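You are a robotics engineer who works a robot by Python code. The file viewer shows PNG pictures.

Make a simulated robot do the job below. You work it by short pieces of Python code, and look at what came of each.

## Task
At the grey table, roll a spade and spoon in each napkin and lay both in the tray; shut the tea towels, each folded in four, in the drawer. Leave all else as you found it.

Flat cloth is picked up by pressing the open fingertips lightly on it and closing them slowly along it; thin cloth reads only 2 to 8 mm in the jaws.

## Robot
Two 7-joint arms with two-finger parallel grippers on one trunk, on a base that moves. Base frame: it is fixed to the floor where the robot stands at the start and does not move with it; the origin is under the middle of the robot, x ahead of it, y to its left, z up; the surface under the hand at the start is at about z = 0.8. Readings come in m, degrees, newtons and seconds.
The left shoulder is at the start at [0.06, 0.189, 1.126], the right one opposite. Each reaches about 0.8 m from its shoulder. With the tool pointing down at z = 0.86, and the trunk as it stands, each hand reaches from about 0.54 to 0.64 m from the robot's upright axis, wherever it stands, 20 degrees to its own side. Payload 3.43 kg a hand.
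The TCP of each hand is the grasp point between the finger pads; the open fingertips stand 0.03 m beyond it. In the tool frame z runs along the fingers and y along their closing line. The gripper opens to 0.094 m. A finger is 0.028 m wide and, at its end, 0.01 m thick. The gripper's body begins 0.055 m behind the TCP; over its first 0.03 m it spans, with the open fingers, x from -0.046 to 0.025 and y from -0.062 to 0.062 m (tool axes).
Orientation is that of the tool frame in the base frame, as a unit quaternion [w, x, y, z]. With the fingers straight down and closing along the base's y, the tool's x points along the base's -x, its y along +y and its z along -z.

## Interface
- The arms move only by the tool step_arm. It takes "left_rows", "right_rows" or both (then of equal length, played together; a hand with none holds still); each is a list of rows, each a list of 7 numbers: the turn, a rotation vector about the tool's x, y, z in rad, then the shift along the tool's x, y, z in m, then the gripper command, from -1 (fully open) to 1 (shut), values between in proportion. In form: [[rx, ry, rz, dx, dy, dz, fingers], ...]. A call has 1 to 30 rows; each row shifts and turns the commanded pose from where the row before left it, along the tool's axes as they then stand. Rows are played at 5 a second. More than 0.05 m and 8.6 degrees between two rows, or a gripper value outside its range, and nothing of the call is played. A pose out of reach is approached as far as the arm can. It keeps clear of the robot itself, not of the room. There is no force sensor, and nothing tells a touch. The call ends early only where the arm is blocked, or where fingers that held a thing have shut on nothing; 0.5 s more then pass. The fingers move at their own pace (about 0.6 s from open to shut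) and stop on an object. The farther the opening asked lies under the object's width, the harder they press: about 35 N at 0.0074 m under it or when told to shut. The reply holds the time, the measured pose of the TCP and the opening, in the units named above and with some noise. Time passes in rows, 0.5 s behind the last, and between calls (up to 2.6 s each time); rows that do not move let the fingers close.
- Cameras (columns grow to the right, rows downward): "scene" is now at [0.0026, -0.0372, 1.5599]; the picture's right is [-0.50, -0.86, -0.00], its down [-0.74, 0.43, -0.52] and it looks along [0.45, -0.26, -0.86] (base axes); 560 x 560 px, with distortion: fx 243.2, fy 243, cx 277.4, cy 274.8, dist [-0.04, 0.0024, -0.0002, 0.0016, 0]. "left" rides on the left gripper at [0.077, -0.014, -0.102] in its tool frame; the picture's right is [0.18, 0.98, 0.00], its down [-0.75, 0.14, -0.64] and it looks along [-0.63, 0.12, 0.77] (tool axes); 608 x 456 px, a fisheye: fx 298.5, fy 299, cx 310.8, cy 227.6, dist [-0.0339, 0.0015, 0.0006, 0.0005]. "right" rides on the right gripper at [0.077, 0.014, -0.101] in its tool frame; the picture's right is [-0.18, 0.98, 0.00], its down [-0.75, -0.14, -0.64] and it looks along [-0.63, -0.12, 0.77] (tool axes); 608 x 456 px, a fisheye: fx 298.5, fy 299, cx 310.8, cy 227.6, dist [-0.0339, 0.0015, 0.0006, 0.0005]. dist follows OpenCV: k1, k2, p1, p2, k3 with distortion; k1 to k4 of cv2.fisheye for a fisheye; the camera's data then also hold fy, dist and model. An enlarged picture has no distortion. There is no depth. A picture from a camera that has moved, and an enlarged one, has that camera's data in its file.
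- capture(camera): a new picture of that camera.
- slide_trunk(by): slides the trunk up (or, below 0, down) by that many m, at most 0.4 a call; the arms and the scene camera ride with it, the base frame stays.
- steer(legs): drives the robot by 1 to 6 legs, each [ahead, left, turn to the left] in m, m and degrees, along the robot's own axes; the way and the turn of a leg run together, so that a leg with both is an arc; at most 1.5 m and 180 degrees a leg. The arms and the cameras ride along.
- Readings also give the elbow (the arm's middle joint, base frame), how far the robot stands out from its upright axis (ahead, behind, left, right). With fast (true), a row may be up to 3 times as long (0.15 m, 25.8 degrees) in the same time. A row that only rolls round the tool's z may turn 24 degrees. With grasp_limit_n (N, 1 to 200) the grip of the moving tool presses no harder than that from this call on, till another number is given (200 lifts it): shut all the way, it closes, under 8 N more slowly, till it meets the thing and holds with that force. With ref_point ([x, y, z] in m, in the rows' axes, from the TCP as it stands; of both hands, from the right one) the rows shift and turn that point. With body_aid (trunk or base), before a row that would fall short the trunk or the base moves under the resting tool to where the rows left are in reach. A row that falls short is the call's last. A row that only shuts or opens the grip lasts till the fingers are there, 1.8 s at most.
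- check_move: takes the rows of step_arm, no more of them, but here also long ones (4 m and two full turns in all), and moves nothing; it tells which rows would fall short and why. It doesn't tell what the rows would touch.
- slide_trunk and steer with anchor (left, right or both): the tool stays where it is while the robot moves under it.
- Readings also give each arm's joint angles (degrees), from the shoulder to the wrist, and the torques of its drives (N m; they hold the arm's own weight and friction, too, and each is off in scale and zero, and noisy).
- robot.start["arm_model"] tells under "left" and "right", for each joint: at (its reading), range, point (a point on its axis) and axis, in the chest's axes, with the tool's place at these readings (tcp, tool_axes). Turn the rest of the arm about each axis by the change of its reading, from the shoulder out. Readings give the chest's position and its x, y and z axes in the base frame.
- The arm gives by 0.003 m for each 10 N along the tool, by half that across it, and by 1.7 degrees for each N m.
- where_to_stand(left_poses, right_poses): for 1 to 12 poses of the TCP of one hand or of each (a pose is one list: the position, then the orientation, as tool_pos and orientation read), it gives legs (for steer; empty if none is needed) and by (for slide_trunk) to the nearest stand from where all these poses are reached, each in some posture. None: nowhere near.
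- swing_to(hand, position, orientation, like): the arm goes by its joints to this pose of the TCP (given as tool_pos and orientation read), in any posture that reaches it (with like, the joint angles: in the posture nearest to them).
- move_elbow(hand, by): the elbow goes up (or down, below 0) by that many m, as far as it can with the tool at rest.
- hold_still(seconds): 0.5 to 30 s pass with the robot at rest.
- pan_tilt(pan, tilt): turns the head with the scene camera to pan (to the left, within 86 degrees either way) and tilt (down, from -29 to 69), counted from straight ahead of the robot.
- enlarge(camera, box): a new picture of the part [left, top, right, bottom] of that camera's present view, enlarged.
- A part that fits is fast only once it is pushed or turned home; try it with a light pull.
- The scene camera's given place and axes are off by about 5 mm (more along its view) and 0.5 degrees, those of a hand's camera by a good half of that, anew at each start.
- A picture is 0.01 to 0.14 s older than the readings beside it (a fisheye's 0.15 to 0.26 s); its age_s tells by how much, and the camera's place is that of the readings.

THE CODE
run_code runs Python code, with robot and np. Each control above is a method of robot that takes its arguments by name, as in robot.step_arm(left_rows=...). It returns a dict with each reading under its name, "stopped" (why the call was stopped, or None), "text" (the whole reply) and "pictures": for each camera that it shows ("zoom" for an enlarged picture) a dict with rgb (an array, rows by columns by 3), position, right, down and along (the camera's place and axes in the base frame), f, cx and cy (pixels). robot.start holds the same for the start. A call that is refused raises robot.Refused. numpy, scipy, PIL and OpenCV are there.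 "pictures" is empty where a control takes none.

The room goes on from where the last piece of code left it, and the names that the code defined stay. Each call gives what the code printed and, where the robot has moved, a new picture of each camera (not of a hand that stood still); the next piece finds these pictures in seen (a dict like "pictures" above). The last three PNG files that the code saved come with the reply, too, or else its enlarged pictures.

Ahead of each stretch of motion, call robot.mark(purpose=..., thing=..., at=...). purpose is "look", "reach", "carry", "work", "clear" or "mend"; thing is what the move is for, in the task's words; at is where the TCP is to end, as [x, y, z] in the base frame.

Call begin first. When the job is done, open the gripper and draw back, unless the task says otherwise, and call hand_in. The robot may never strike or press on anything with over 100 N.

Request:
begin()

```text
The code runs in /workdir/runs/start0.
time: 0.0
left_tool_pos: [0.4612, -0.073, 0.8583]
left_orientation: [-0.004, 0.0, 1.0, 0.003]
left_gripper_width: 0.0939
left_joint angles: [-33.1, 53.9, 10.0, 78.5, 0.0, 37.9, 33.1]
left_joint torques: [0.55, -15.42, -10.17, -3.44, -0.02, 0.1, 0.14]
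left_elbow: [0.3, 0.0332, 1.258]
right_tool_pos: [0.2489, -0.3274, 0.9137]
right_orientation: [-0.003, -0.002, 1.0, 0.003]
right_gripper_width: 0.0939
right_joint angles: [36.2, 12.5, 26.2, 133.0, -0.1, 8.6, -36.3]
right_joint torques: [0.51, -8.39, -6.39, -0.82, 0.07, 0.1, 0.14]
right_elbow: [0.1899, -0.2839, 1.3829]
trunk travel left (down, up): [-0.698, 0.292]
robot x, y, heading: [0.0005, -0.0019, 0.2]
stands out: [0.52, 0.23, 0.28, 0.39]
chest position: [0.0015, -0.0015, 1.1251]
chest axes: [[1.0, 0.0, -0.0014], [0.0, 1.0, 0.0013], [0.0014, -0.0013, 1.0]]
head pan, tilt: [-30.2, 58.8]
at 0 s; pictures: scene, right, left
```

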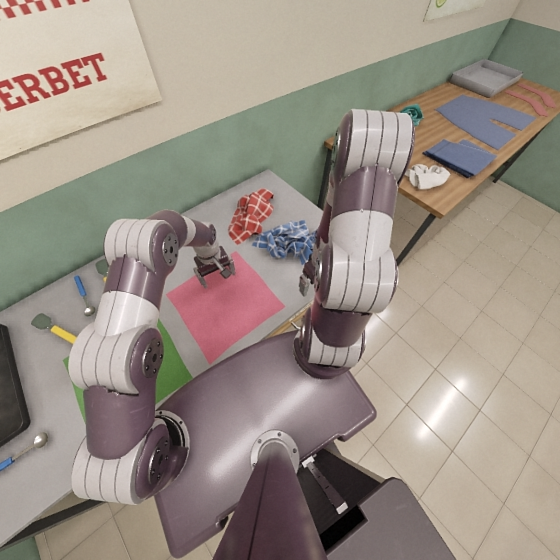

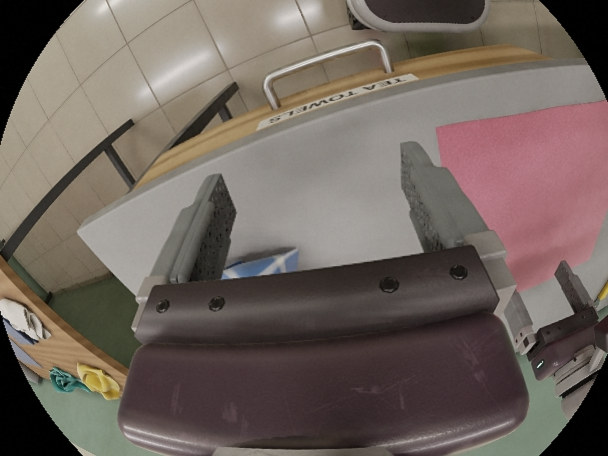

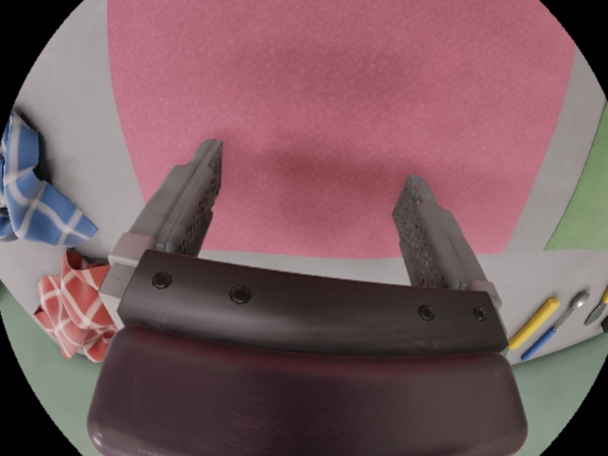

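```python
print(robot.start.keys())
print(robot.start['arm_model'])
for k,v in robot.start['pictures'].items():
    print(k,{a:(b if a!='rgb' else b.shape) for a,b in v.items()})
r=robot.enlarge(camera='scene',box=[0,150,340,490])
print(r['text'])
r=robot.enlarge(camera='scene',box=[200,160,340,300])
import os; print(os.listdir('.'))
```

```text
dict_keys(['stopped', 'text', 'time', 'left_tool_pos', 'left_orientation', 'left_gripper_width', 'left_joint angles', 'left_joint torques', 'left_elbow', 'right_tool_pos', 'right_orientation', 'right_gripper_width', 'right_joint angles', 'right_joint torques', 'right_elbow', 'trunk travel left (down, up)', 'robot x, y, heading', 'stands out', 'chest position', 'chest axes', 'head pan, tilt', 'pictures', 'arm_model'])
{'left': {'at': [-33.1, 53.93, 10.0, 78.46, 0.01, 37.94, 33.13], 'range': [[-129.0, 129.0], [-18.0, 155.0], [-26.0, 95.0], [2.0, 147.0], [-164.0, 164.0], [-115.0, 55.0], [-172.0, 172.0]], 'point': [[0.0585, 0.1901, -0.0998], [0.0584, 0.1903, 0.0002], [0.1658, 0.1203, 0.094], [0.2979, 0.0341, 0.1329], [0.3653, -0.0098, 0.0856], [0.4595, -0.0712, -0.0599], [0.4592, -0.0711, -0.1299]], 'axis': [[-0.0014, 0.0013, 1.0], [0.5462, 0.8377, -0.0003], [0.5462, 0.8377, -0.0003], [0.5462, 0.8377, -0.0003], [-0.5123, 0.3343, 0.7911], [0.5461, 0.8377, -0.0004], [0.0035, -0.0019, 1.0]], 'slides': [False, False, False, False, False, False, False], 'tcp': [0.4588, -0.0709, -0.2649], 'tool_axes': [[-1.0, -0.0005, 0.0035], [-0.0005, 1.0, 0.0019], [-0.0035, 0.0019, -1.0]]}, 'right': {'at': [36.18, 12.49, 26.25, 133.05, -0.07, 8.55, -36.28], 'range': [[-129.0, 129.0], [-18.0, 155.0], [-26.0, 95.0], [2.0, 147.0], [-164.0, 164.0], [-115.0, 55.0], [-172.0, 172.0]], 'point': [[0.0585, -0.1875, -0.0993], [0.0584, -0.1874, 0.0007], [0.0859, -0.2074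, 0.1558], [0.1877, -0.2819, 0.2582], [0.2256, -0.3096, 0.1776], [0.247, -0.3254, -0.0044], [0.2468, -0.3252, -0.0744]], 'axis': [[0.0014, -0.0013, -1.0], [0.5904, 0.8071, -0.0002], [0.5904, 0.8071, -0.0002], [0.5904, 0.8071, -0.0002], [0.1168, -0.0857, -0.9895], [0.5894, 0.8078, -0.0004], [-0.0033, 0.002, -1.0]], 'slides': [False, False, False, False, False, False, False], 'tcp': [0.2464, -0.325, -0.2094], 'tool_axes': [[-1.0, -0.0028, 0.0033], [-0.0028, 1.0, 0.002], [-0.0033, 0.002, -1.0]]}}
scene {'position': array([ 0.0026, -0.0372,  1.5599]), 'right': array([-5.033e-01, -8.641e-01, -4.000e-04]), 'down': array([-0.7396,  0.431 , -0.5169]), 'along': array([ 0.4469, -0.2599, -0.856 ]), 'f': 243.2, 'cx': 277.4, 'cy': 274.8, 'fy': 243.0, 'dist': array([-0.04  ,  0.0024, -0.0002,  0.0016,  0.    ]), 'model': 'radial', 'age_s': 0.077, 'rgb': (560, 560, 3)}
right {'position': array([ 0.172 , -0.3143,  1.0154]), 'right': array([0.1817, 0.9833, 0.002 ]), 'down': array([ 0.7583, -0.1414,  0.6363]), 'along': array([ 0.626 , -0.114 , -0.7715]), 'f': 298.5, 'cx': 310.8, 'cy': 227.6, 'fy': 299.0, 'dist': array([-0.0339,  0.0015,  0.0006,  0.0005]), 'model': 'fisheye', 'age_s': 0.227, 'rgb': (456, 608, 3)}
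left {'position': array([ 0.3839, -0.0882,  0.9612]), 'right': array([-0.184 ,  0.9829,  0.0048]), 'down': array([0.7581, 0.1389, 0.6372]), 'along': array([ 0.6257,  0.1209, -0.7707]), 'f': 298.5, 'cx': 310.8, 'cy': 227.6, 'fy': 299.0, 'dist': array([-0.0339,  0.0015,  0.0006,  0.0005]), 'model': 'fisheye', 'age_s': 0.199, 'rgb': (456, 608, 3)}
1.51 times; it has an f, cx and cy of its own
['now.json', '.link', '.new', '.mark', '.shown', 'printed.txt', 'pics']
at 0 s; pictures: 002_zoom.png, 003_zoom.png
```

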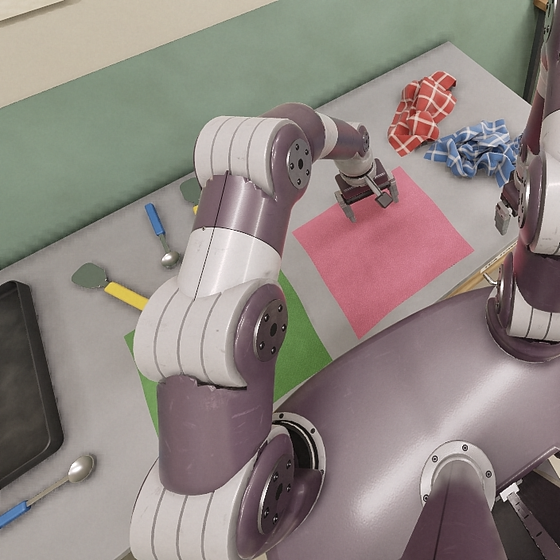

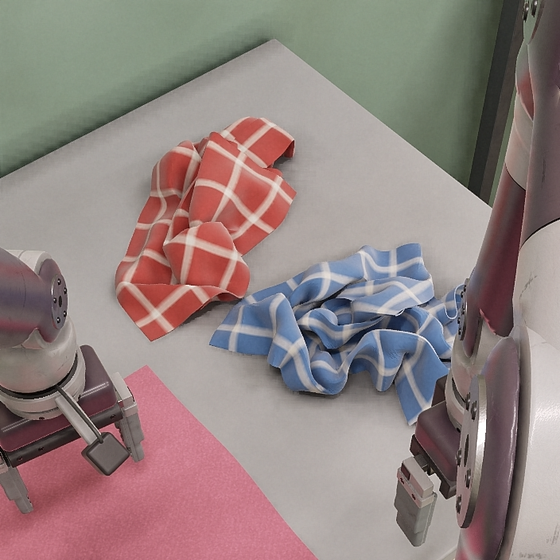

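```python
import cv2, json, math
from PIL import Image, ImageDraw
from scipy.spatial.transform import Rotation as Rot
np.set_printoptions(precision=4,suppress=True,linewidth=160)
def camR(p): return np.array([p['right'],p['down'],p['along']])
def proj(p,P):
    P=np.asarray(P,float); sh=P.shape[:-1]
    c=(P.reshape(-1,3)-p['position'])@camR(p).T
    f=p['f']; fy=p.get('fy',f); m=p.get('model'); d=p.get('dist')
    z=c[:,2]
    if m=='fisheye':
        r=np.hypot(c[:,0],c[:,1]); th=np.arctan2(r,z)
        td=th*(1+d[0]*th**2+d[1]*th**4+d[2]*th**6+d[3]*th**8)
        s=td/np.maximum(r,1e-9); x=c[:,0]*s;y=c[:,1]*s
        bad=th>1.35
    else:
        bad=z<1e-3
        zz=np.where(bad,1,z)
        x=c[:,0]/zz;y=c[:,1]/zz
        if d is not None and m is not None:
            r2=x*x+y*y; k=1+d[0]*r2+d[1]*r2**2+d[4]*r2**3
            x,y=x*k+2*d[2]*x*y+d[3]*(r2+2*x*x), y*k+d[2]*(r2+2*y*y)+2*d[3]*x*y
            bad|=r2>4
    u=f*x+p['cx']; v=fy*y+p['cy']
    u=np.where(bad,-1e4,u);v=np.where(bad,-1e4,v)
    return np.stack([u,v],-1).reshape(sh+(2,))
def ray(p,uv):
    uv=np.asarray(uv,float).reshape(-1,2)
    f=p['f']; fy=p.get('fy',f); m=p.get('model'); d=p.get('dist')
    x=(uv[:,0]-p['cx'])/f;y=(uv[:,1]-p['cy'])/fy
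    if m=='fisheye':
        td=np.hypot(x,y); th=td.copy()
        for i in range(20): th=td/(1+d[0]*th**2+d[1]*th**4+d[2]*th**6+d[3]*th**8)
        s=np.sin(th)/np.maximum(td,1e-9); c=np.stack([x*s,y*s,np.cos(th)],-1)
    else:
        if d is not None and m is not None:
            x0,y0=x.copy(),y.copy()
            for i in range(30):
                r2=x*x+y*y; k=1+d[0]*r2+d[1]*r2**2+d[4]*r2**3
                x=(x0-2*d[2]*x*y-d[3]*(r2+2*x*x))/k; y=(y0-d[2]*(r2+2*y*y)-2*d[3]*x*y)/k
        c=np.stack([x,y,np.ones_like(x)],-1)
    w=c@camR(p); return w/np.linalg.norm(w,axis=1,keepdims=True)
def onz(p,uv,z=0.8):
    w=ray(p,uv); t=(z-p['position'][2])/w[:,2]
    return p['position']+w*t[:,None]
def tri(obs):
    A=np.zeros((3,3));b=np.zeros(3)
    for p,uv in obs:
        w=ray(p,uv)[0];M=np.eye(3)-np.outer(w,w);A+=M;b+=M@p['position']
    X=np.linalg.solve(A,b)
    return X,[np.round(proj(p,X)-np.array(uv),1) for p,uv in obs]
def ortho(p,x0,x1,y0,y1,z=0.8,res=0.001,grid=0.05,name=None,pts=None):
    # picture: up = +x, left = +y
    H=int(round((x1-x0)/res));W=int(round((y1-y0)/res))
    xs=x1-(np.arange(H)+.5)*res; ys=y1-(np.arange(W)+.5)*res
    X,Y=np.meshgrid(xs,ys,indexing='ij')
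    uv=proj(p,np.stack([X,Y,np.full_like(X,z)],-1)).astype(np.float32)
    im=cv2.remap(p['rgb'],uv[...,0],uv[...,1],cv2.INTER_CUBIC)
    if name:
        I=Image.fromarray(im).convert('RGBA');O=Image.new('RGBA',I.size,(0,0,0,0));D=ImageDraw.Draw(O)
        if grid:
            for x in np.arange(np.ceil(x0/grid-1e-6)*grid,x1,grid):
                r=(x1-x)/res;D.line([(0,r),(W,r)],fill=(255,255,0,70));D.text((2,r-11),'%.2f'%x,fill=(255,255,0,255))
            for y in np.arange(np.ceil(y0/grid-1e-6)*grid,y1,grid):
                c=(y1-y)/res;D.line([(c,0),(c,H)],fill=(255,255,0,70));D.text((c+2,2),'%.2f'%y,fill=(255,255,0,255))
        if pts is not None:
            for q in pts:
                r=(x1-q[0])/res;c=(y1-q[1])/res;D.ellipse([c-3,r-3,c+3,r+3],outline=(0,255,255,255))
        Image.alpha_composite(I,O).convert('RGB').save(name)
    return im
S0=robot.start['pictures']
robot.mark(purpose='look',thing='table',at=[0.4612,-0.073,0.8583])
r=robot.pan_tilt(pan=35,tilt=55)
print(r['text']); print(r['pictures'].keys())
```

```text
time: 1.8
left_tool_pos: [0.4613, -0.0731, 0.8584]
left_orientation: [-0.004, 0.0, 1.0, 0.003]
left_gripper_width: 0.0939
left_joint angles: [-33.1, 54.0, 9.9, 78.4, 0.0, 38.1, 33.2]
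left_joint torques: [0.5, -15.4, -10.09, -3.42, -0.02, 0.08, 0.15]
left_elbow: [0.3, 0.0321, 1.2569]
right_tool_pos: [0.249, -0.3276, 0.9137]
right_orientation: [-0.003, -0.002, 1.0, 0.003]
right_gripper_width: 0.0939
right_joint angles: [36.2, 12.6, 26.2, 133.0, 0.0, 8.7, -36.4]
right_joint torques: [0.31, -8.42, -6.19, -0.41, 0.06, 0.1, 0.13]
right_elbow: [0.1899, -0.2839, 1.3829]
trunk travel left (down, up): [-0.698, 0.292]
robot x, y, heading: [0.0005, -0.0019, 0.2]
stands out: [0.52, 0.23, 0.28, 0.39]
chest position: [0.0015, -0.0015, 1.1251]
chest axes: [[1.0, 0.0, -0.0014], [0.0, 1.0, 0.0013], [0.0014, -0.0013, 1.0]]
head pan, tilt: [35.0, 54.9]
dict_keys([])
at 2 s; pictures: scene
```

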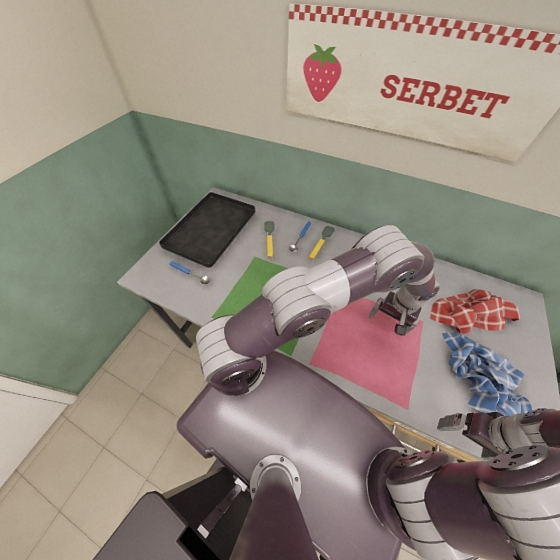

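```python
S1=seen['scene']
ortho(S1,0.0,1.0,-0.8,1.1,res=0.0016,grid=0.1,name='o1.png')
z=robot.enlarge(camera='scene',box=[110,160,350,400])['pictures']['zoom']
ortho(z,0.1,0.9,0.0,1.1,res=0.001,grid=0.1,name='o2.png')
Image.fromarray(z['rgb']).resize((1000,1000),Image.LANCZOS).save('z1.png')
```

```text
at 2 s; pictures: o1.png, o2.png, z1.png
```

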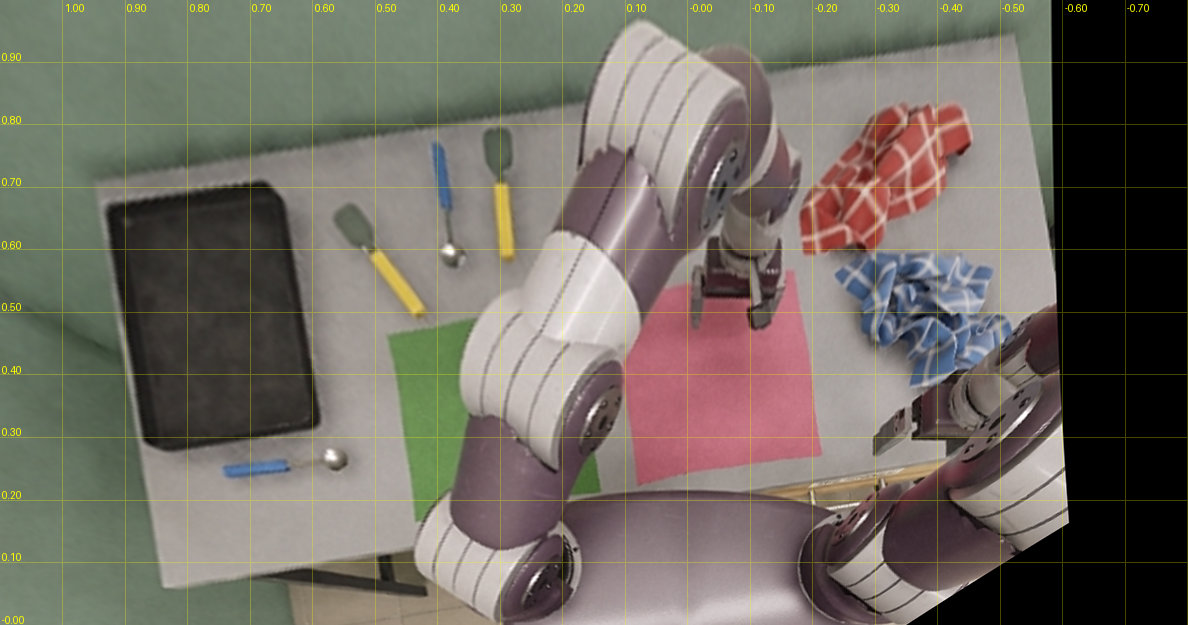

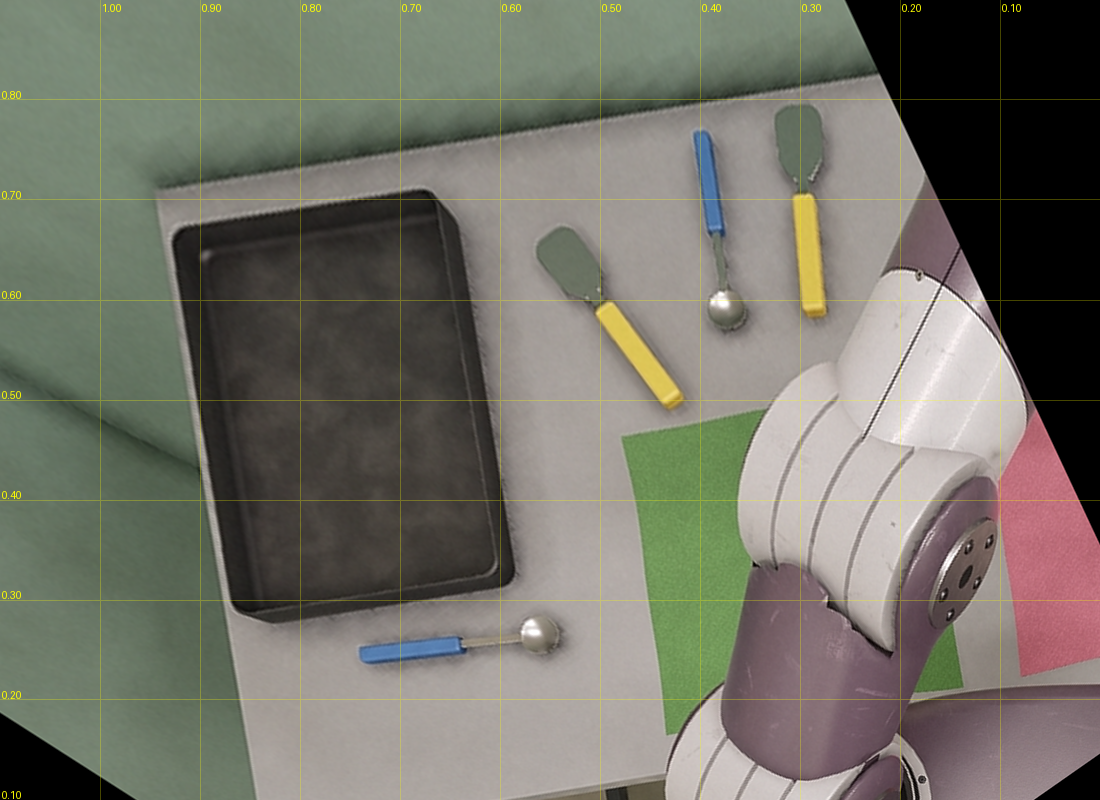

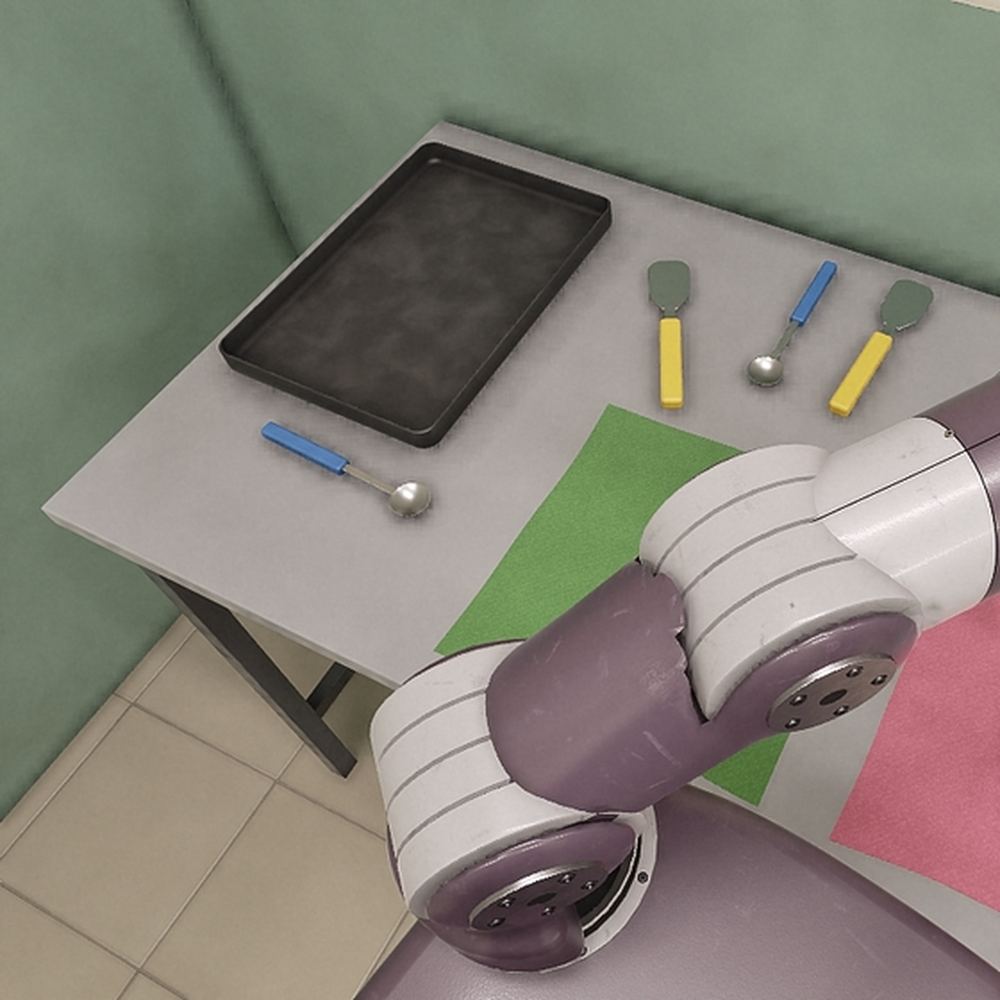

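```python
def crop(p,box,s=4,name=None,step=10):
    I=Image.fromarray(p['rgb']).crop(box).resize(((box[2]-box[0])*s,(box[3]-box[1])*s),Image.BICUBIC)
    D=ImageDraw.Draw(I)
    for u in range(-(-box[0]//step)*step,box[2],step):
        c=(u-box[0]+.5)*s;D.line([(c,0),(c,6)],fill=(255,255,0));D.text((c+2,6),str(u),fill=(255,255,0))
    for v in range(-(-box[1]//step)*step,box[3],step):
        c=(v-box[1]+.5)*s;D.line([(0,c),(6,c)],fill=(255,255,0));D.text((8,c-5),str(v),fill=(255,255,0))
    if name:I.save(name)
    return I
print(tri([(S0['right'],(436,127)),(S1,(409,408)),(S0['scene'],(284,307))]))
print(tri([(S0['left'],(504,256)),(S0['scene'],(167,294))]))
print(tri([(S0['right'],(78,231)),(S0['right'],(78,231.1))]) if 0 else '')
ims=[ortho(p,0.15,0.65,-0.3,0.25,res=0.001,name='t%d.png'%i) for i,p in enumerate([S1,S0['left'],S0['right']])]
Image.fromarray(np.hstack([np.array(Image.open('t%d.png'%i)) for i in range(3)])).save('o1.png')
za=robot.enlarge(camera='scene',box=[250,195,345,290])['pictures']['zoom']
zb=robot.enlarge(camera='scene',box=[150,225,240,315])['pictures']['zoom']
Image.fromarray(np.hstack([za['rgb'],zb['rgb']])).save('z1.png')
for f in ['t0.png','t1.png','t2.png']: os.remove(f)
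```

```text
(array([ 0.2778, -0.2231,  0.7869]), [array([ 0.2, 10.2]), array([-0.1,  1.7]), array([-0. ,  1.6])])
(array([0.511 , 0.105 , 0.8141]), [array([-1.6,  5.7]), array([0.5, 1.3])])
at 2 s; pictures: o1.png, z1.png
```

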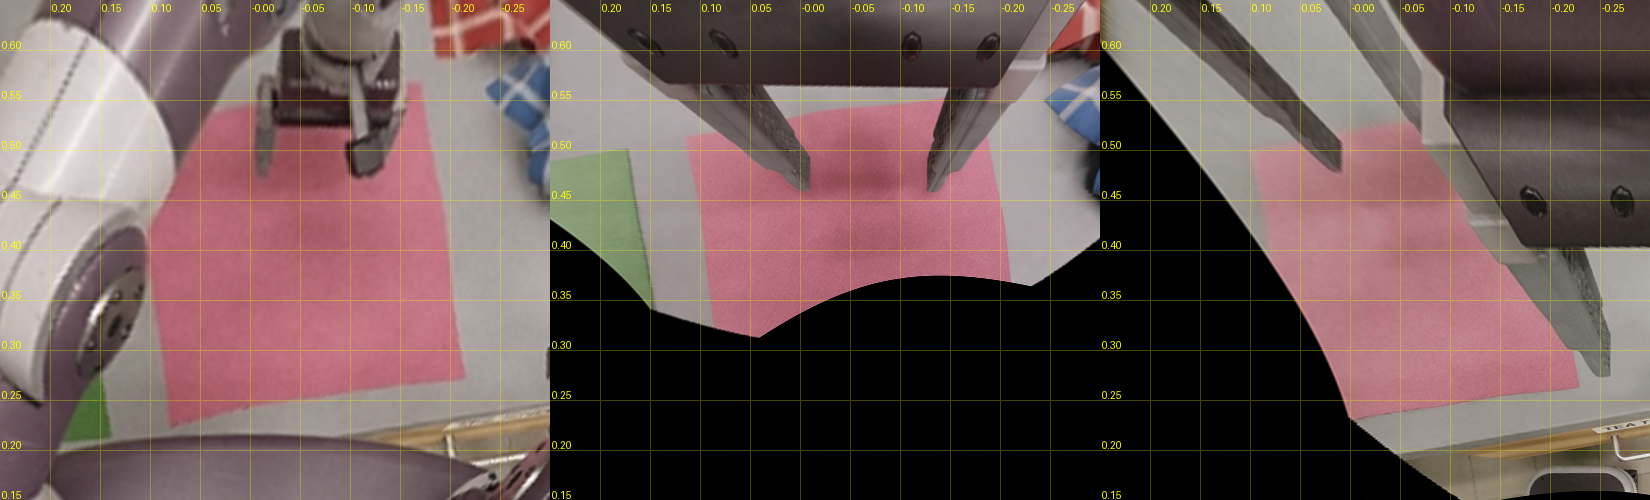

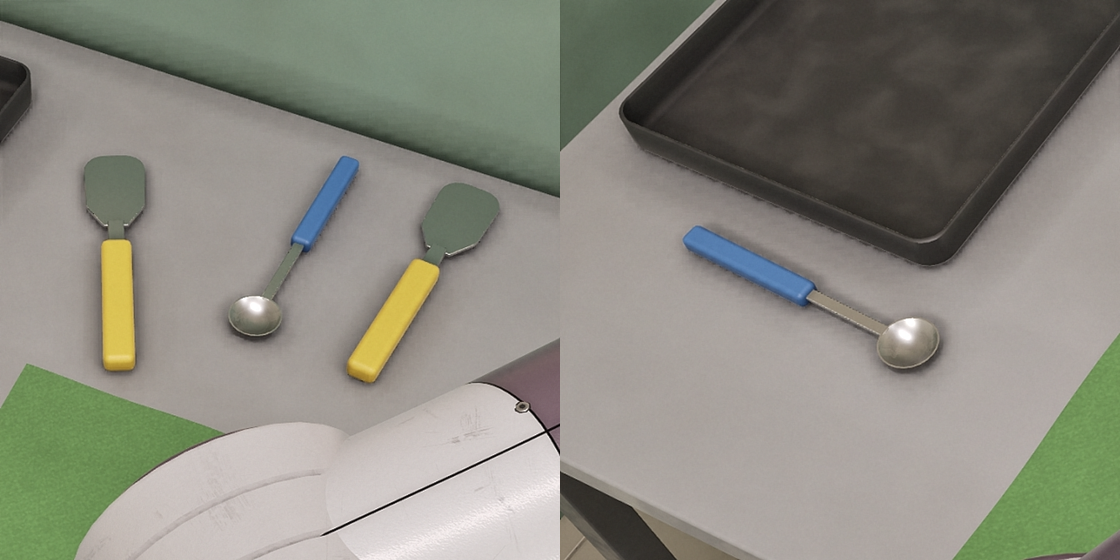

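```python
from scipy.interpolate import PchipInterpolator
TH=np.radians(9.1)
RT=Rot.from_euler('z',TH).as_matrix()   # table axes in base
def t2b(p): return np.asarray(p,float)@RT.T
def b2t(p): return np.asarray(p,float)@RT
def tcam(p):
    q=dict(p)
    for k in ['position','right','down','along']: q[k]=b2t(p[k])
    q['right']=q['right']/np.linalg.norm(q['right']);q['down']=q['down']/np.linalg.norm(q['down']);q['along']=q['along']/np.linalg.norm(q['along'])
    return q
R0=np.diag([-1.,1,-1])
def ori(yaw=0,tilt=(0,0,0)):
    "tool axes in table frame: yaw about vertical, then rotation vector (deg) in table axes"
    return Rot.from_rotvec(np.radians(tilt)).as_matrix()@Rot.from_euler('z',yaw,degrees=True).as_matrix()@R0
def q2R(q): return Rot.from_quat([q[1],q[2],q[3],q[0]]).as_matrix()
def R2q(R):
    q=Rot.from_matrix(R).as_quat(); return [float(q[3]),float(q[0]),float(q[1]),float(q[2])]
def meas(r,h): return b2t(r[h+'_tool_pos']), RT.T@q2R(r[h+'_orientation'])
def bpose(p,R): return [float(a) for a in t2b(p)]+R2q(RT@R)
print('column rays',ray(S0['scene'],[(395,478),(372,490)]),ray(S1,[(152,492),(240,482)]))
for z in (0.2,0.3): print('base front',onz(S0['right'],[(420,30),(360,22),(485,18)],z))
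T1=tcam(S1)
ortho(T1,0.1,0.95,-0.72,0.88,res=0.00125,grid=0.05,name='o1.png')
print(np.array(robot.start['arm_model']['left']['point']))
r=robot.where_to_stand(left_poses=[bpose([0.62,0.40,0.83],ori(26)),bpose([0.35,0.58,0.83],ori(90)),bpose([0.435,0.26,0.83],ori(-90))],
  right_poses=[bpose([0.71,0.18,0.83],ori(0)),bpose([0.74,0.275,0.83],ori(0)),bpose([0.435,-0.11,0.83],ori(90))])
print(r['text'])
```

```text
column rays [[-0.3157 -0.2246 -0.9219]
 [-0.3076 -0.1489 -0.9398]] [[-0.3193  0.2277 -0.9199]
 [-0.1591  0.0364 -0.9866]]
base front [[ 0.2141 -0.0231  0.2   ]
 [ 0.1827 -0.1856  0.2   ]
 [ 0.166   0.1923  0.2   ]]
base front [[ 0.2089 -0.0588  0.3   ]
 [ 0.1814 -0.2014  0.3   ]
 [ 0.1667  0.1301  0.3   ]]
[[ 0.0585  0.1901 -0.0998]
 [ 0.0584  0.1903  0.0002]
 [ 0.1658  0.1203  0.094 ]
 [ 0.2979  0.0341  0.1329]
 [ 0.3653 -0.0098  0.0856]
 [ 0.4595 -0.0712 -0.0599]
 [ 0.4592 -0.0711 -0.1299]]
legs: [[0.15, 0.3, 0.0], [0.0, 0.0, 30.0]]
by: 0.0
at 2 s; pictures: scene, o1.png
```

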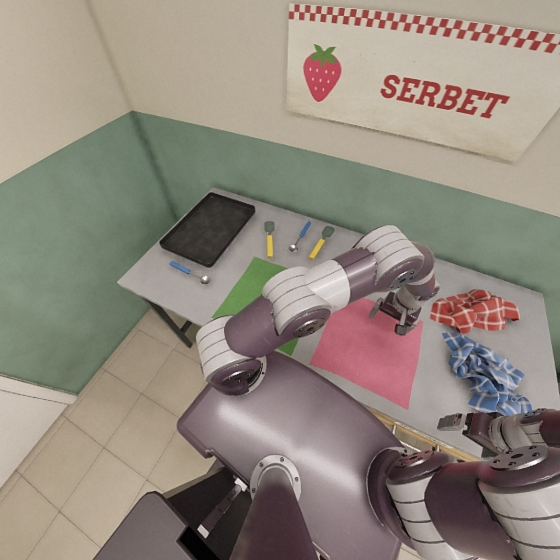

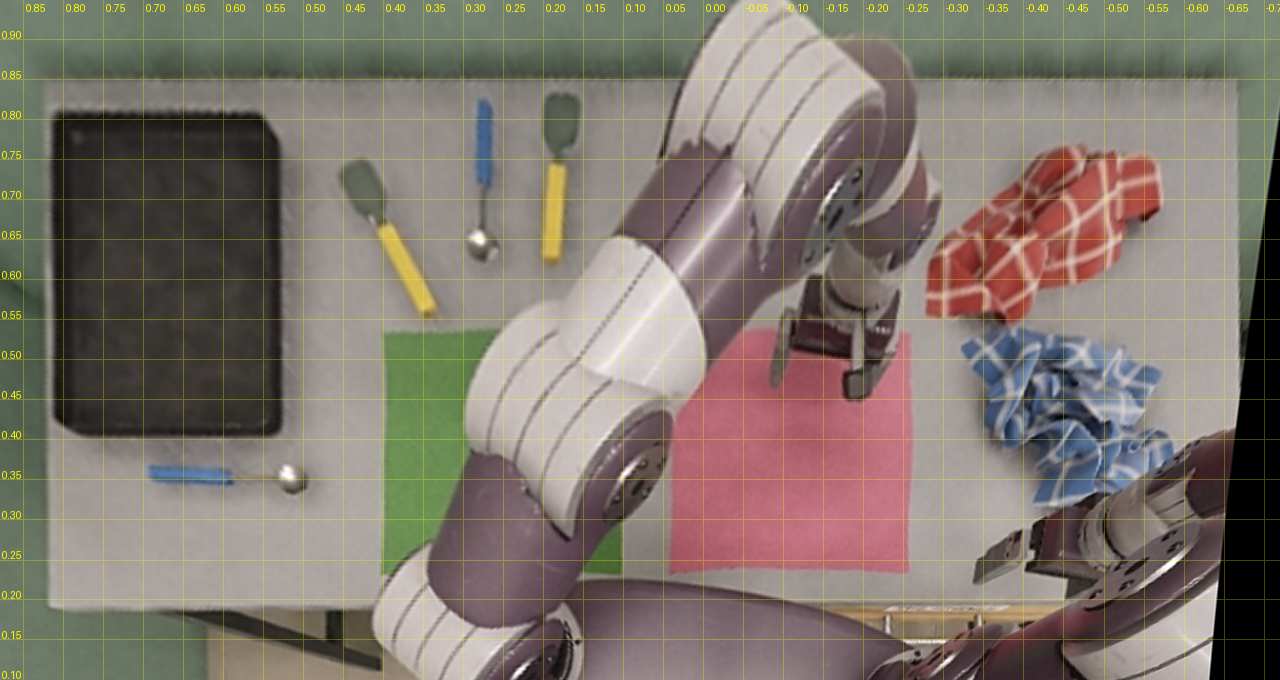

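```python
LAST={'r':robot.start}
CMD={}; GRIP={'left':-1.,'right':-1.}
def sync(r,hands=('left','right')):
    LAST['r']=r
    for h in hands: CMD[h]=meas(r,h)
def gw(w): return float(np.clip(1-2*w/0.094,-1,1))
def basepose(r=None):
    r=r or LAST['r']; x,y,h=r['robot x, y, heading']; p=b2t([x,y,0]); return np.array([p[0],p[1],h-np.degrees(TH)])
def show(r,hands=('left','right')):
    print('t',r['time'],'stopped',r['stopped'],'base_t',basepose(r),'chest z',r['chest position'][2])
    for h in hands:
        p,R=meas(r,h); 
        e=p-CMD[h][0] if h in CMD else None
        er=np.degrees(Rot.from_matrix(R@CMD[h][1].T).as_rotvec()) if h in CMD else None
        print(' ',h,'p',p,'err',e,'rot err',np.round(er,1),'w',r[h+'_gripper_width'],'q',r[h+'_joint angles'],'tau',r[h+'_joint torques'])
def leg_to(xt,yt,ht=0):
    x,y,h=basepose(); phi=np.radians(ht-h); hr=np.radians(h)
    d=np.array([[np.cos(hr),np.sin(hr)],[-np.sin(hr),np.cos(hr)]])@np.array([xt-x,yt-y])
    if abs(phi)>1e-4:
        V=np.array([[np.sin(phi)/phi,-(1-np.cos(phi))/phi],[(1-np.cos(phi))/phi,np.sin(phi)/phi]]); d=np.linalg.solve(V,d)
    return [float(d[0]),float(d[1]),float(np.degrees(phi))]
def drive(xt,yt,ht=0,**k):
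    r=robot.steer(legs=[leg_to(xt,yt,ht)],**k); sync(r); show(r); return r
def mark(purpose,thing,at): robot.mark(purpose=purpose,thing=thing,at=[float(a) for a in t2b(at)])
def _interp(h,wps,ns):
    P=[CMD[h][0]];Rs=[CMD[h][1]];G=[GRIP[h]]
    for w in wps:
        P.append(np.array(w[0],float) if w[0] is not None else P[-1]); Rs.append(w[1] if w[1] is not None else Rs[-1]); G.append(w[2] if len(w)>2 and w[2] is not None else G[-1])
    k=np.concatenate([[0],np.cumsum(ns)]).astype(float); t=np.arange(0,k[-1]+1)
    def pc(Y):
        Y=np.array(Y); kk=np.concatenate([[-1],k,[k[-1]+1]]); YY=np.concatenate([Y[:1],Y,Y[-1:]])
        return 0.7*PchipInterpolator(kk,YY,axis=0)(t)+0.3*PchipInterpolator(k,Y,axis=0)(t)
    rv=[Rot.from_matrix(Rs[i].T@Rs[i+1]).as_rotvec() for i in range(len(ns))]
    cum=np.concatenate([[0],np.cumsum([np.linalg.norm(v)+1e-9 for v in rv])])
    s=np.interp(t,k,cum); RR=[]
    for j,a in enumerate(s):
        i=min(max(np.searchsorted(k,t[j],side='left')-1,0),len(ns)-1)
        RR.append(Rs[i]@Rot.from_rotvec(rv[i]*np.clip((a-cum[i])/(cum[i+1]-cum[i]),0,1)).as_matrix())
    return pc(P),RR,np.interp(t,k,G)
def plan(left=None,right=None,n=None,v=0.04,w=8.3):
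    W={h:x for h,x in (('left',left),('right',right)) if x}
    m=len(next(iter(W.values()))); ns=[]
    for i in range(m):
        need=1
        for h,wp in W.items():
            P=[CMD[h][0]];Rs=[CMD[h][1]]
            for a in wp: P.append(np.array(a[0],float) if a[0] is not None else P[-1]);Rs.append(a[1] if a[1] is not None else Rs[-1])
            need=max(need,math.ceil(np.linalg.norm(P[i+1]-P[i])/v-1e-6),math.ceil(np.degrees(Rot.from_matrix(Rs[i].T@Rs[i+1]).magnitude())/w-1e-6))
        ns.append(max(need,n[i]) if n and n[i] else need)
    for it in range(60):
        out={};bad=None
        for h,wp in W.items():
            P,RR,G=_interp(h,wp,ns); rows=[]
            for j in range(1,len(P)):
                d=RR[j-1].T@(P[j]-P[j-1]); rv=Rot.from_matrix(RR[j-1].T@RR[j]).as_rotvec()
                if np.linalg.norm(d)>0.0495 or np.degrees(np.linalg.norm(rv))>8.55: bad=int(np.searchsorted(np.cumsum(ns),j,side='left'))
                rows.append([float(a) for a in rv]+[float(a) for a in d]+[float(np.clip(G[j],-1,1))])
            out[h]=(rows,P,RR,G)
        if bad is None: return out
        ns[bad]+=1
def chk(pl):
    N=len(next(iter(pl.values()))[0]); kw={}
    for h,(rows,P,RR,G) in pl.items():
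        idx=list(range(N+1)) if N<=30 else sorted(set(np.round(np.linspace(0,N,31)).astype(int)))
        kw[h+'_rows']=[[float(a) for a in Rot.from_matrix(RR[i].T@RR[j]).as_rotvec()]+[float(a) for a in RR[i].T@(P[j]-P[i])]+[float(np.clip(G[j],-1,1))] for i,j in zip(idx[:-1],idx[1:])]
    r=robot.check_move(**kw); print('check',N,'rows:',r['text']); return r
def run(pl,quiet=False,**k):
    N=len(next(iter(pl.values()))[0]); nc=math.ceil(N/30); cuts=np.round(np.linspace(0,N,nc+1)).astype(int)
    for a,b in zip(cuts[:-1],cuts[1:]):
        r=robot.step_arm(**{h+'_rows':x[0][a:b] for h,x in pl.items()},**k); LAST['r']=r
        for h,(rows,P,RR,G) in pl.items(): CMD[h]=(P[b].copy(),RR[b].copy());GRIP[h]=float(G[b])
        if r['stopped']:
            print('STOPPED',r['text']); show(r,list(pl)); sync(r,list(pl)); raise RuntimeError('stopped')
    if not quiet: show(r,list(pl))
    return r
def go(left=None,right=None,n=None,v=0.04,w=8.3,**k): return run(plan(left,right,n,v,w),**k)
def cap(c): return tcam(next(iter(robot.capture(camera=c)['pictures'].values())))
def zoom(c,box): return tcam(robot.enlarge(camera=c,box=[int(b) for b in box])['pictures']['zoom'])
sync(robot.start)
mark('reach','spades',[0.586,0.247,0.858])
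r=drive(0.125,0.32,0)
r=robot.pan_tilt(pan=0,tilt=62); sync(r)
```

```text
t 4.4 stopped None base_t [ 0.1211  0.317  -0.2   ] chest z 1.1251
  left p [0.5849 0.2471 0.8583] err [0. 0. 0.] rot err [0. 0. 0.] w 0.0939 q [-33.1, 54.0, 9.9, 78.4, 0.0, 38.1, 33.2] tau [-0.1, -15.8, -10.26, -3.38, -0.04, 0.12, 0.18]
  right p [ 0.3733 -0.0075  0.914 ] err [0. 0. 0.] rot err [0. 0. 0.] w 0.0939 q [36.2, 12.5, 26.2, 133.0, 0.0, 8.7, -36.4] tau [0.84, -8.25, -6.05, -0.48, 0.16, 0.09, 0.11]
at 6 s; pictures: scene, right, left
```

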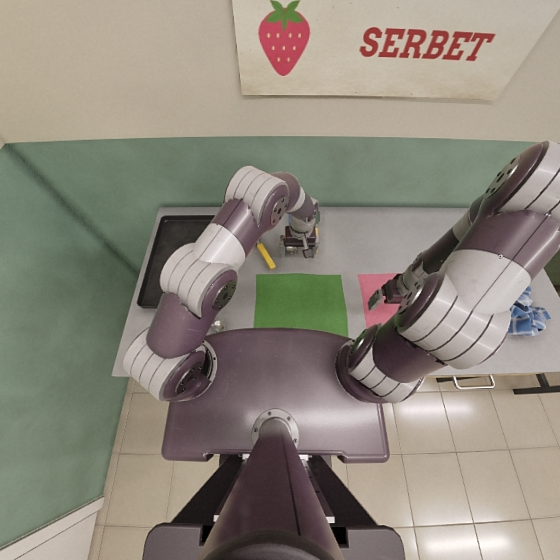

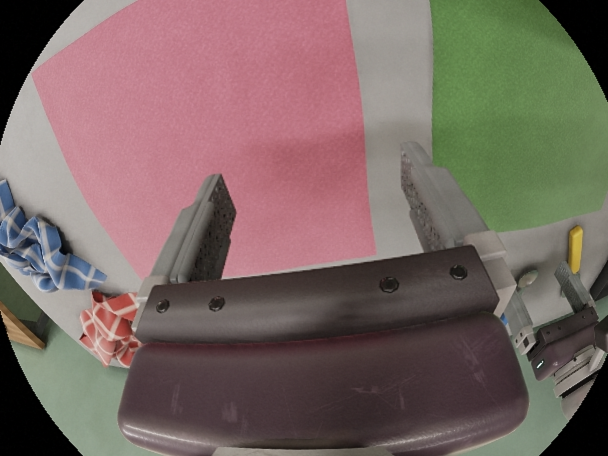

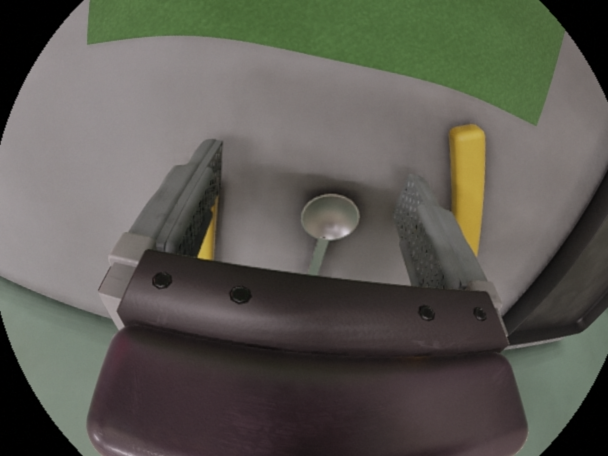

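```python
A={k:tcam(v) for k,v in seen.items()}; B0={k:tcam(v) for k,v in S0.items()}
def multi(ps,x0,x1,y0,y1,name,z=0.8,res=0.001,grid=0.05,pts=None,vert=False):
    L=[]
    for p in ps:
        ortho(p,x0,x1,y0,y1,z=z,res=res,grid=grid,name='/tmp/_t.png',pts=pts); L.append(np.array(Image.open('/tmp/_t.png')))
    Image.fromarray((np.vstack if vert else np.hstack)(L)).save(name)
zs=zoom('scene',[210,190,420,400])
multi([zs,A['left'],A['right']],0.3,0.85,-0.05,0.5,'o1.png')
print('green far right',tri([(B0['left'],(545,250)),(A['left'],(87,44))]), tri([(A['right'],(428,150)),(A['left'],(87,44))])[0])
print('pink far left',tri([(B0['left'],(504,256)),(A['right'],(376,255))]))
print('pink near right',tri([(B0['right'],(436,127)),(A['right'],(32,74))]))
print(onz(A['left'],[(87,44),(537,125)]),onz(B0['left'],[(545,250),(504,256)]),onz(A['right'],[(376,255),(32,74)]),onz(B0['right'],[(436,127)]))
```

```text
green far right (array([0.5202, 0.0936, 0.8006]), [array([ 0.6, -1.2]), array([-1.,  2.])]) [0.4779 0.0891 0.76  ]
pink far left (array([0.5233, 0.0336, 0.8004]), [array([-0.1, -3.7]), array([0.5, 3.2])])
pink near right (array([ 0.2276, -0.2656,  0.7936]), [array([-0.3,  1.5]), array([ 0.2, -1.3])])
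[[0.519  0.0939 0.8   ]
 [0.5186 0.395  0.8   ]] [[0.5225 0.0948 0.8   ]
 [0.5285 0.037  0.8   ]] [[ 0.5187  0.0333  0.8   ]
 [ 0.2306 -0.2588  0.8   ]] [[ 0.2231 -0.2672  0.8   ]]
at 6 s; pictures: _t.png, o1.png
```

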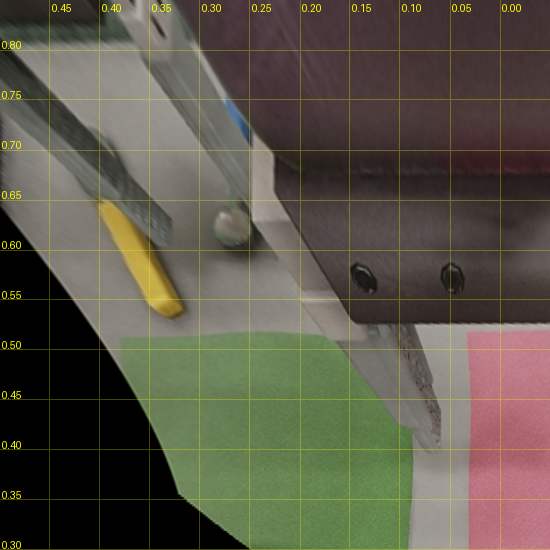

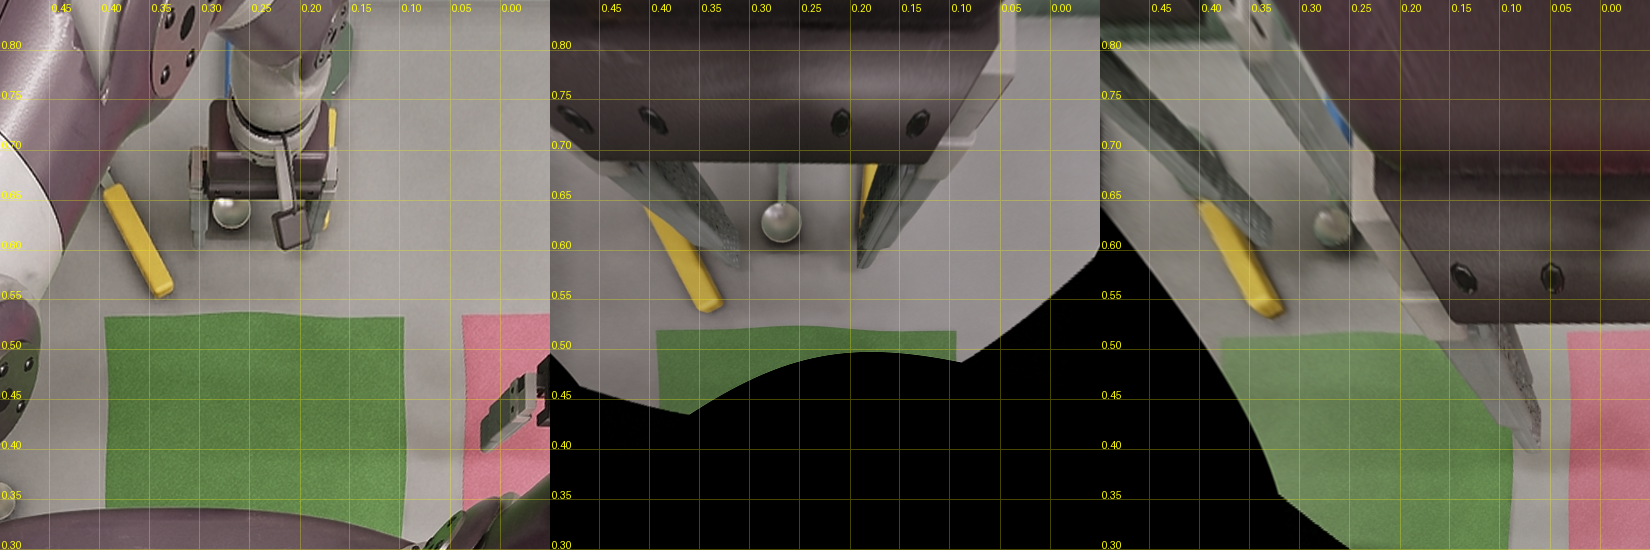

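```python
pl=plan(left=[([0.632,0.379,0.865],ori(25.5),gw(0.05))],right=[([0.709,0.180,0.868],ori(-3),gw(0.05))])
c=chk(pl)
```

```text
check 11 rows: every row is in reach
at 6 s; pictures: scene
```

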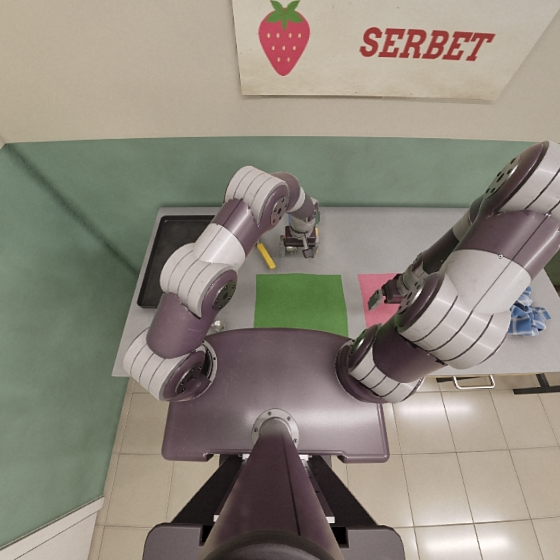

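```python
mark('reach','spades',[0.632,0.379,0.865])
r=run(pl)
def tool_pts(h,r=None,w=None):
    r=r or LAST['r']; p,R=meas(r,h); w=w if w is not None else r[h+'_gripper_width']
    return [p+R@np.array([x,s*w/2,0.03]) for s in(-1,1) for x in(-0.007,0.007)]
L1=cap('left');R1=cap('right')
multi([L1],0.52,0.75,0.27,0.50,'/tmp/a.png',z=0.811,res=0.0004,grid=0.02,pts=[CMD['left'][0]])
multi([R1],0.59,0.82,0.07,0.30,'/tmp/b.png',z=0.811,res=0.0004,grid=0.02,pts=[CMD['right'][0]])
def hcat(fs,name): 
    I=[Image.open(f) for f in fs]; O=Image.new('RGB',(sum(i.width for i in I),max(i.height for i in I))); x=0
    for i in I: O.paste(i,(x,0)); x+=i.width
    O.save(name)
hcat(['/tmp/a.png','/tmp/b.png'],'o1.png')
def drawtips(p,h,name,box=(150,60,470,300),s=3):
    I=crop(p,box,s,step=20);D=ImageDraw.Draw(I)
    for u,v in proj(p,tool_pts(h)):
        a=(u-box[0]+.5)*s;b=(v-box[1]+.5)*s;D.ellipse([a-3,b-3,a+3,b+3],outline=(0,255,255))
    I.save(name)
drawtips(L1,'left','/tmp/a.png');drawtips(R1,'right','/tmp/b.png');hcat(['/tmp/a.png','/tmp/b.png'],'o2.png')
```

```text
t 9.2 stopped None base_t [ 0.1211  0.317  -0.2   ] chest z 1.125
  left p [0.6308 0.3801 0.8665] err [-0.0012  0.0011  0.0015] rot err [0.1 0.1 0.2] w 0.0502 q [-16.1, 49.8, 12.1, 82.4, 0.0, 35.8, 41.7] tau [0.46, -14.6, -10.05, -3.38, 0.0, 0.12, 0.14]
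  right p [0.708  0.1804 0.8696] err [-0.001   0.0004  0.0016] rot err [-0.1 -0.1 -0.1] w 0.0502 q [-5.4, 61.6, 5.4, 64.9, -0.2, 47.9, 8.8] tau [0.55, -18.3, -10.52, -3.33, 0.07, 0.11, 0.12]
at 9 s; pictures: scene, right, left, a.png, b.png, o2.png
```

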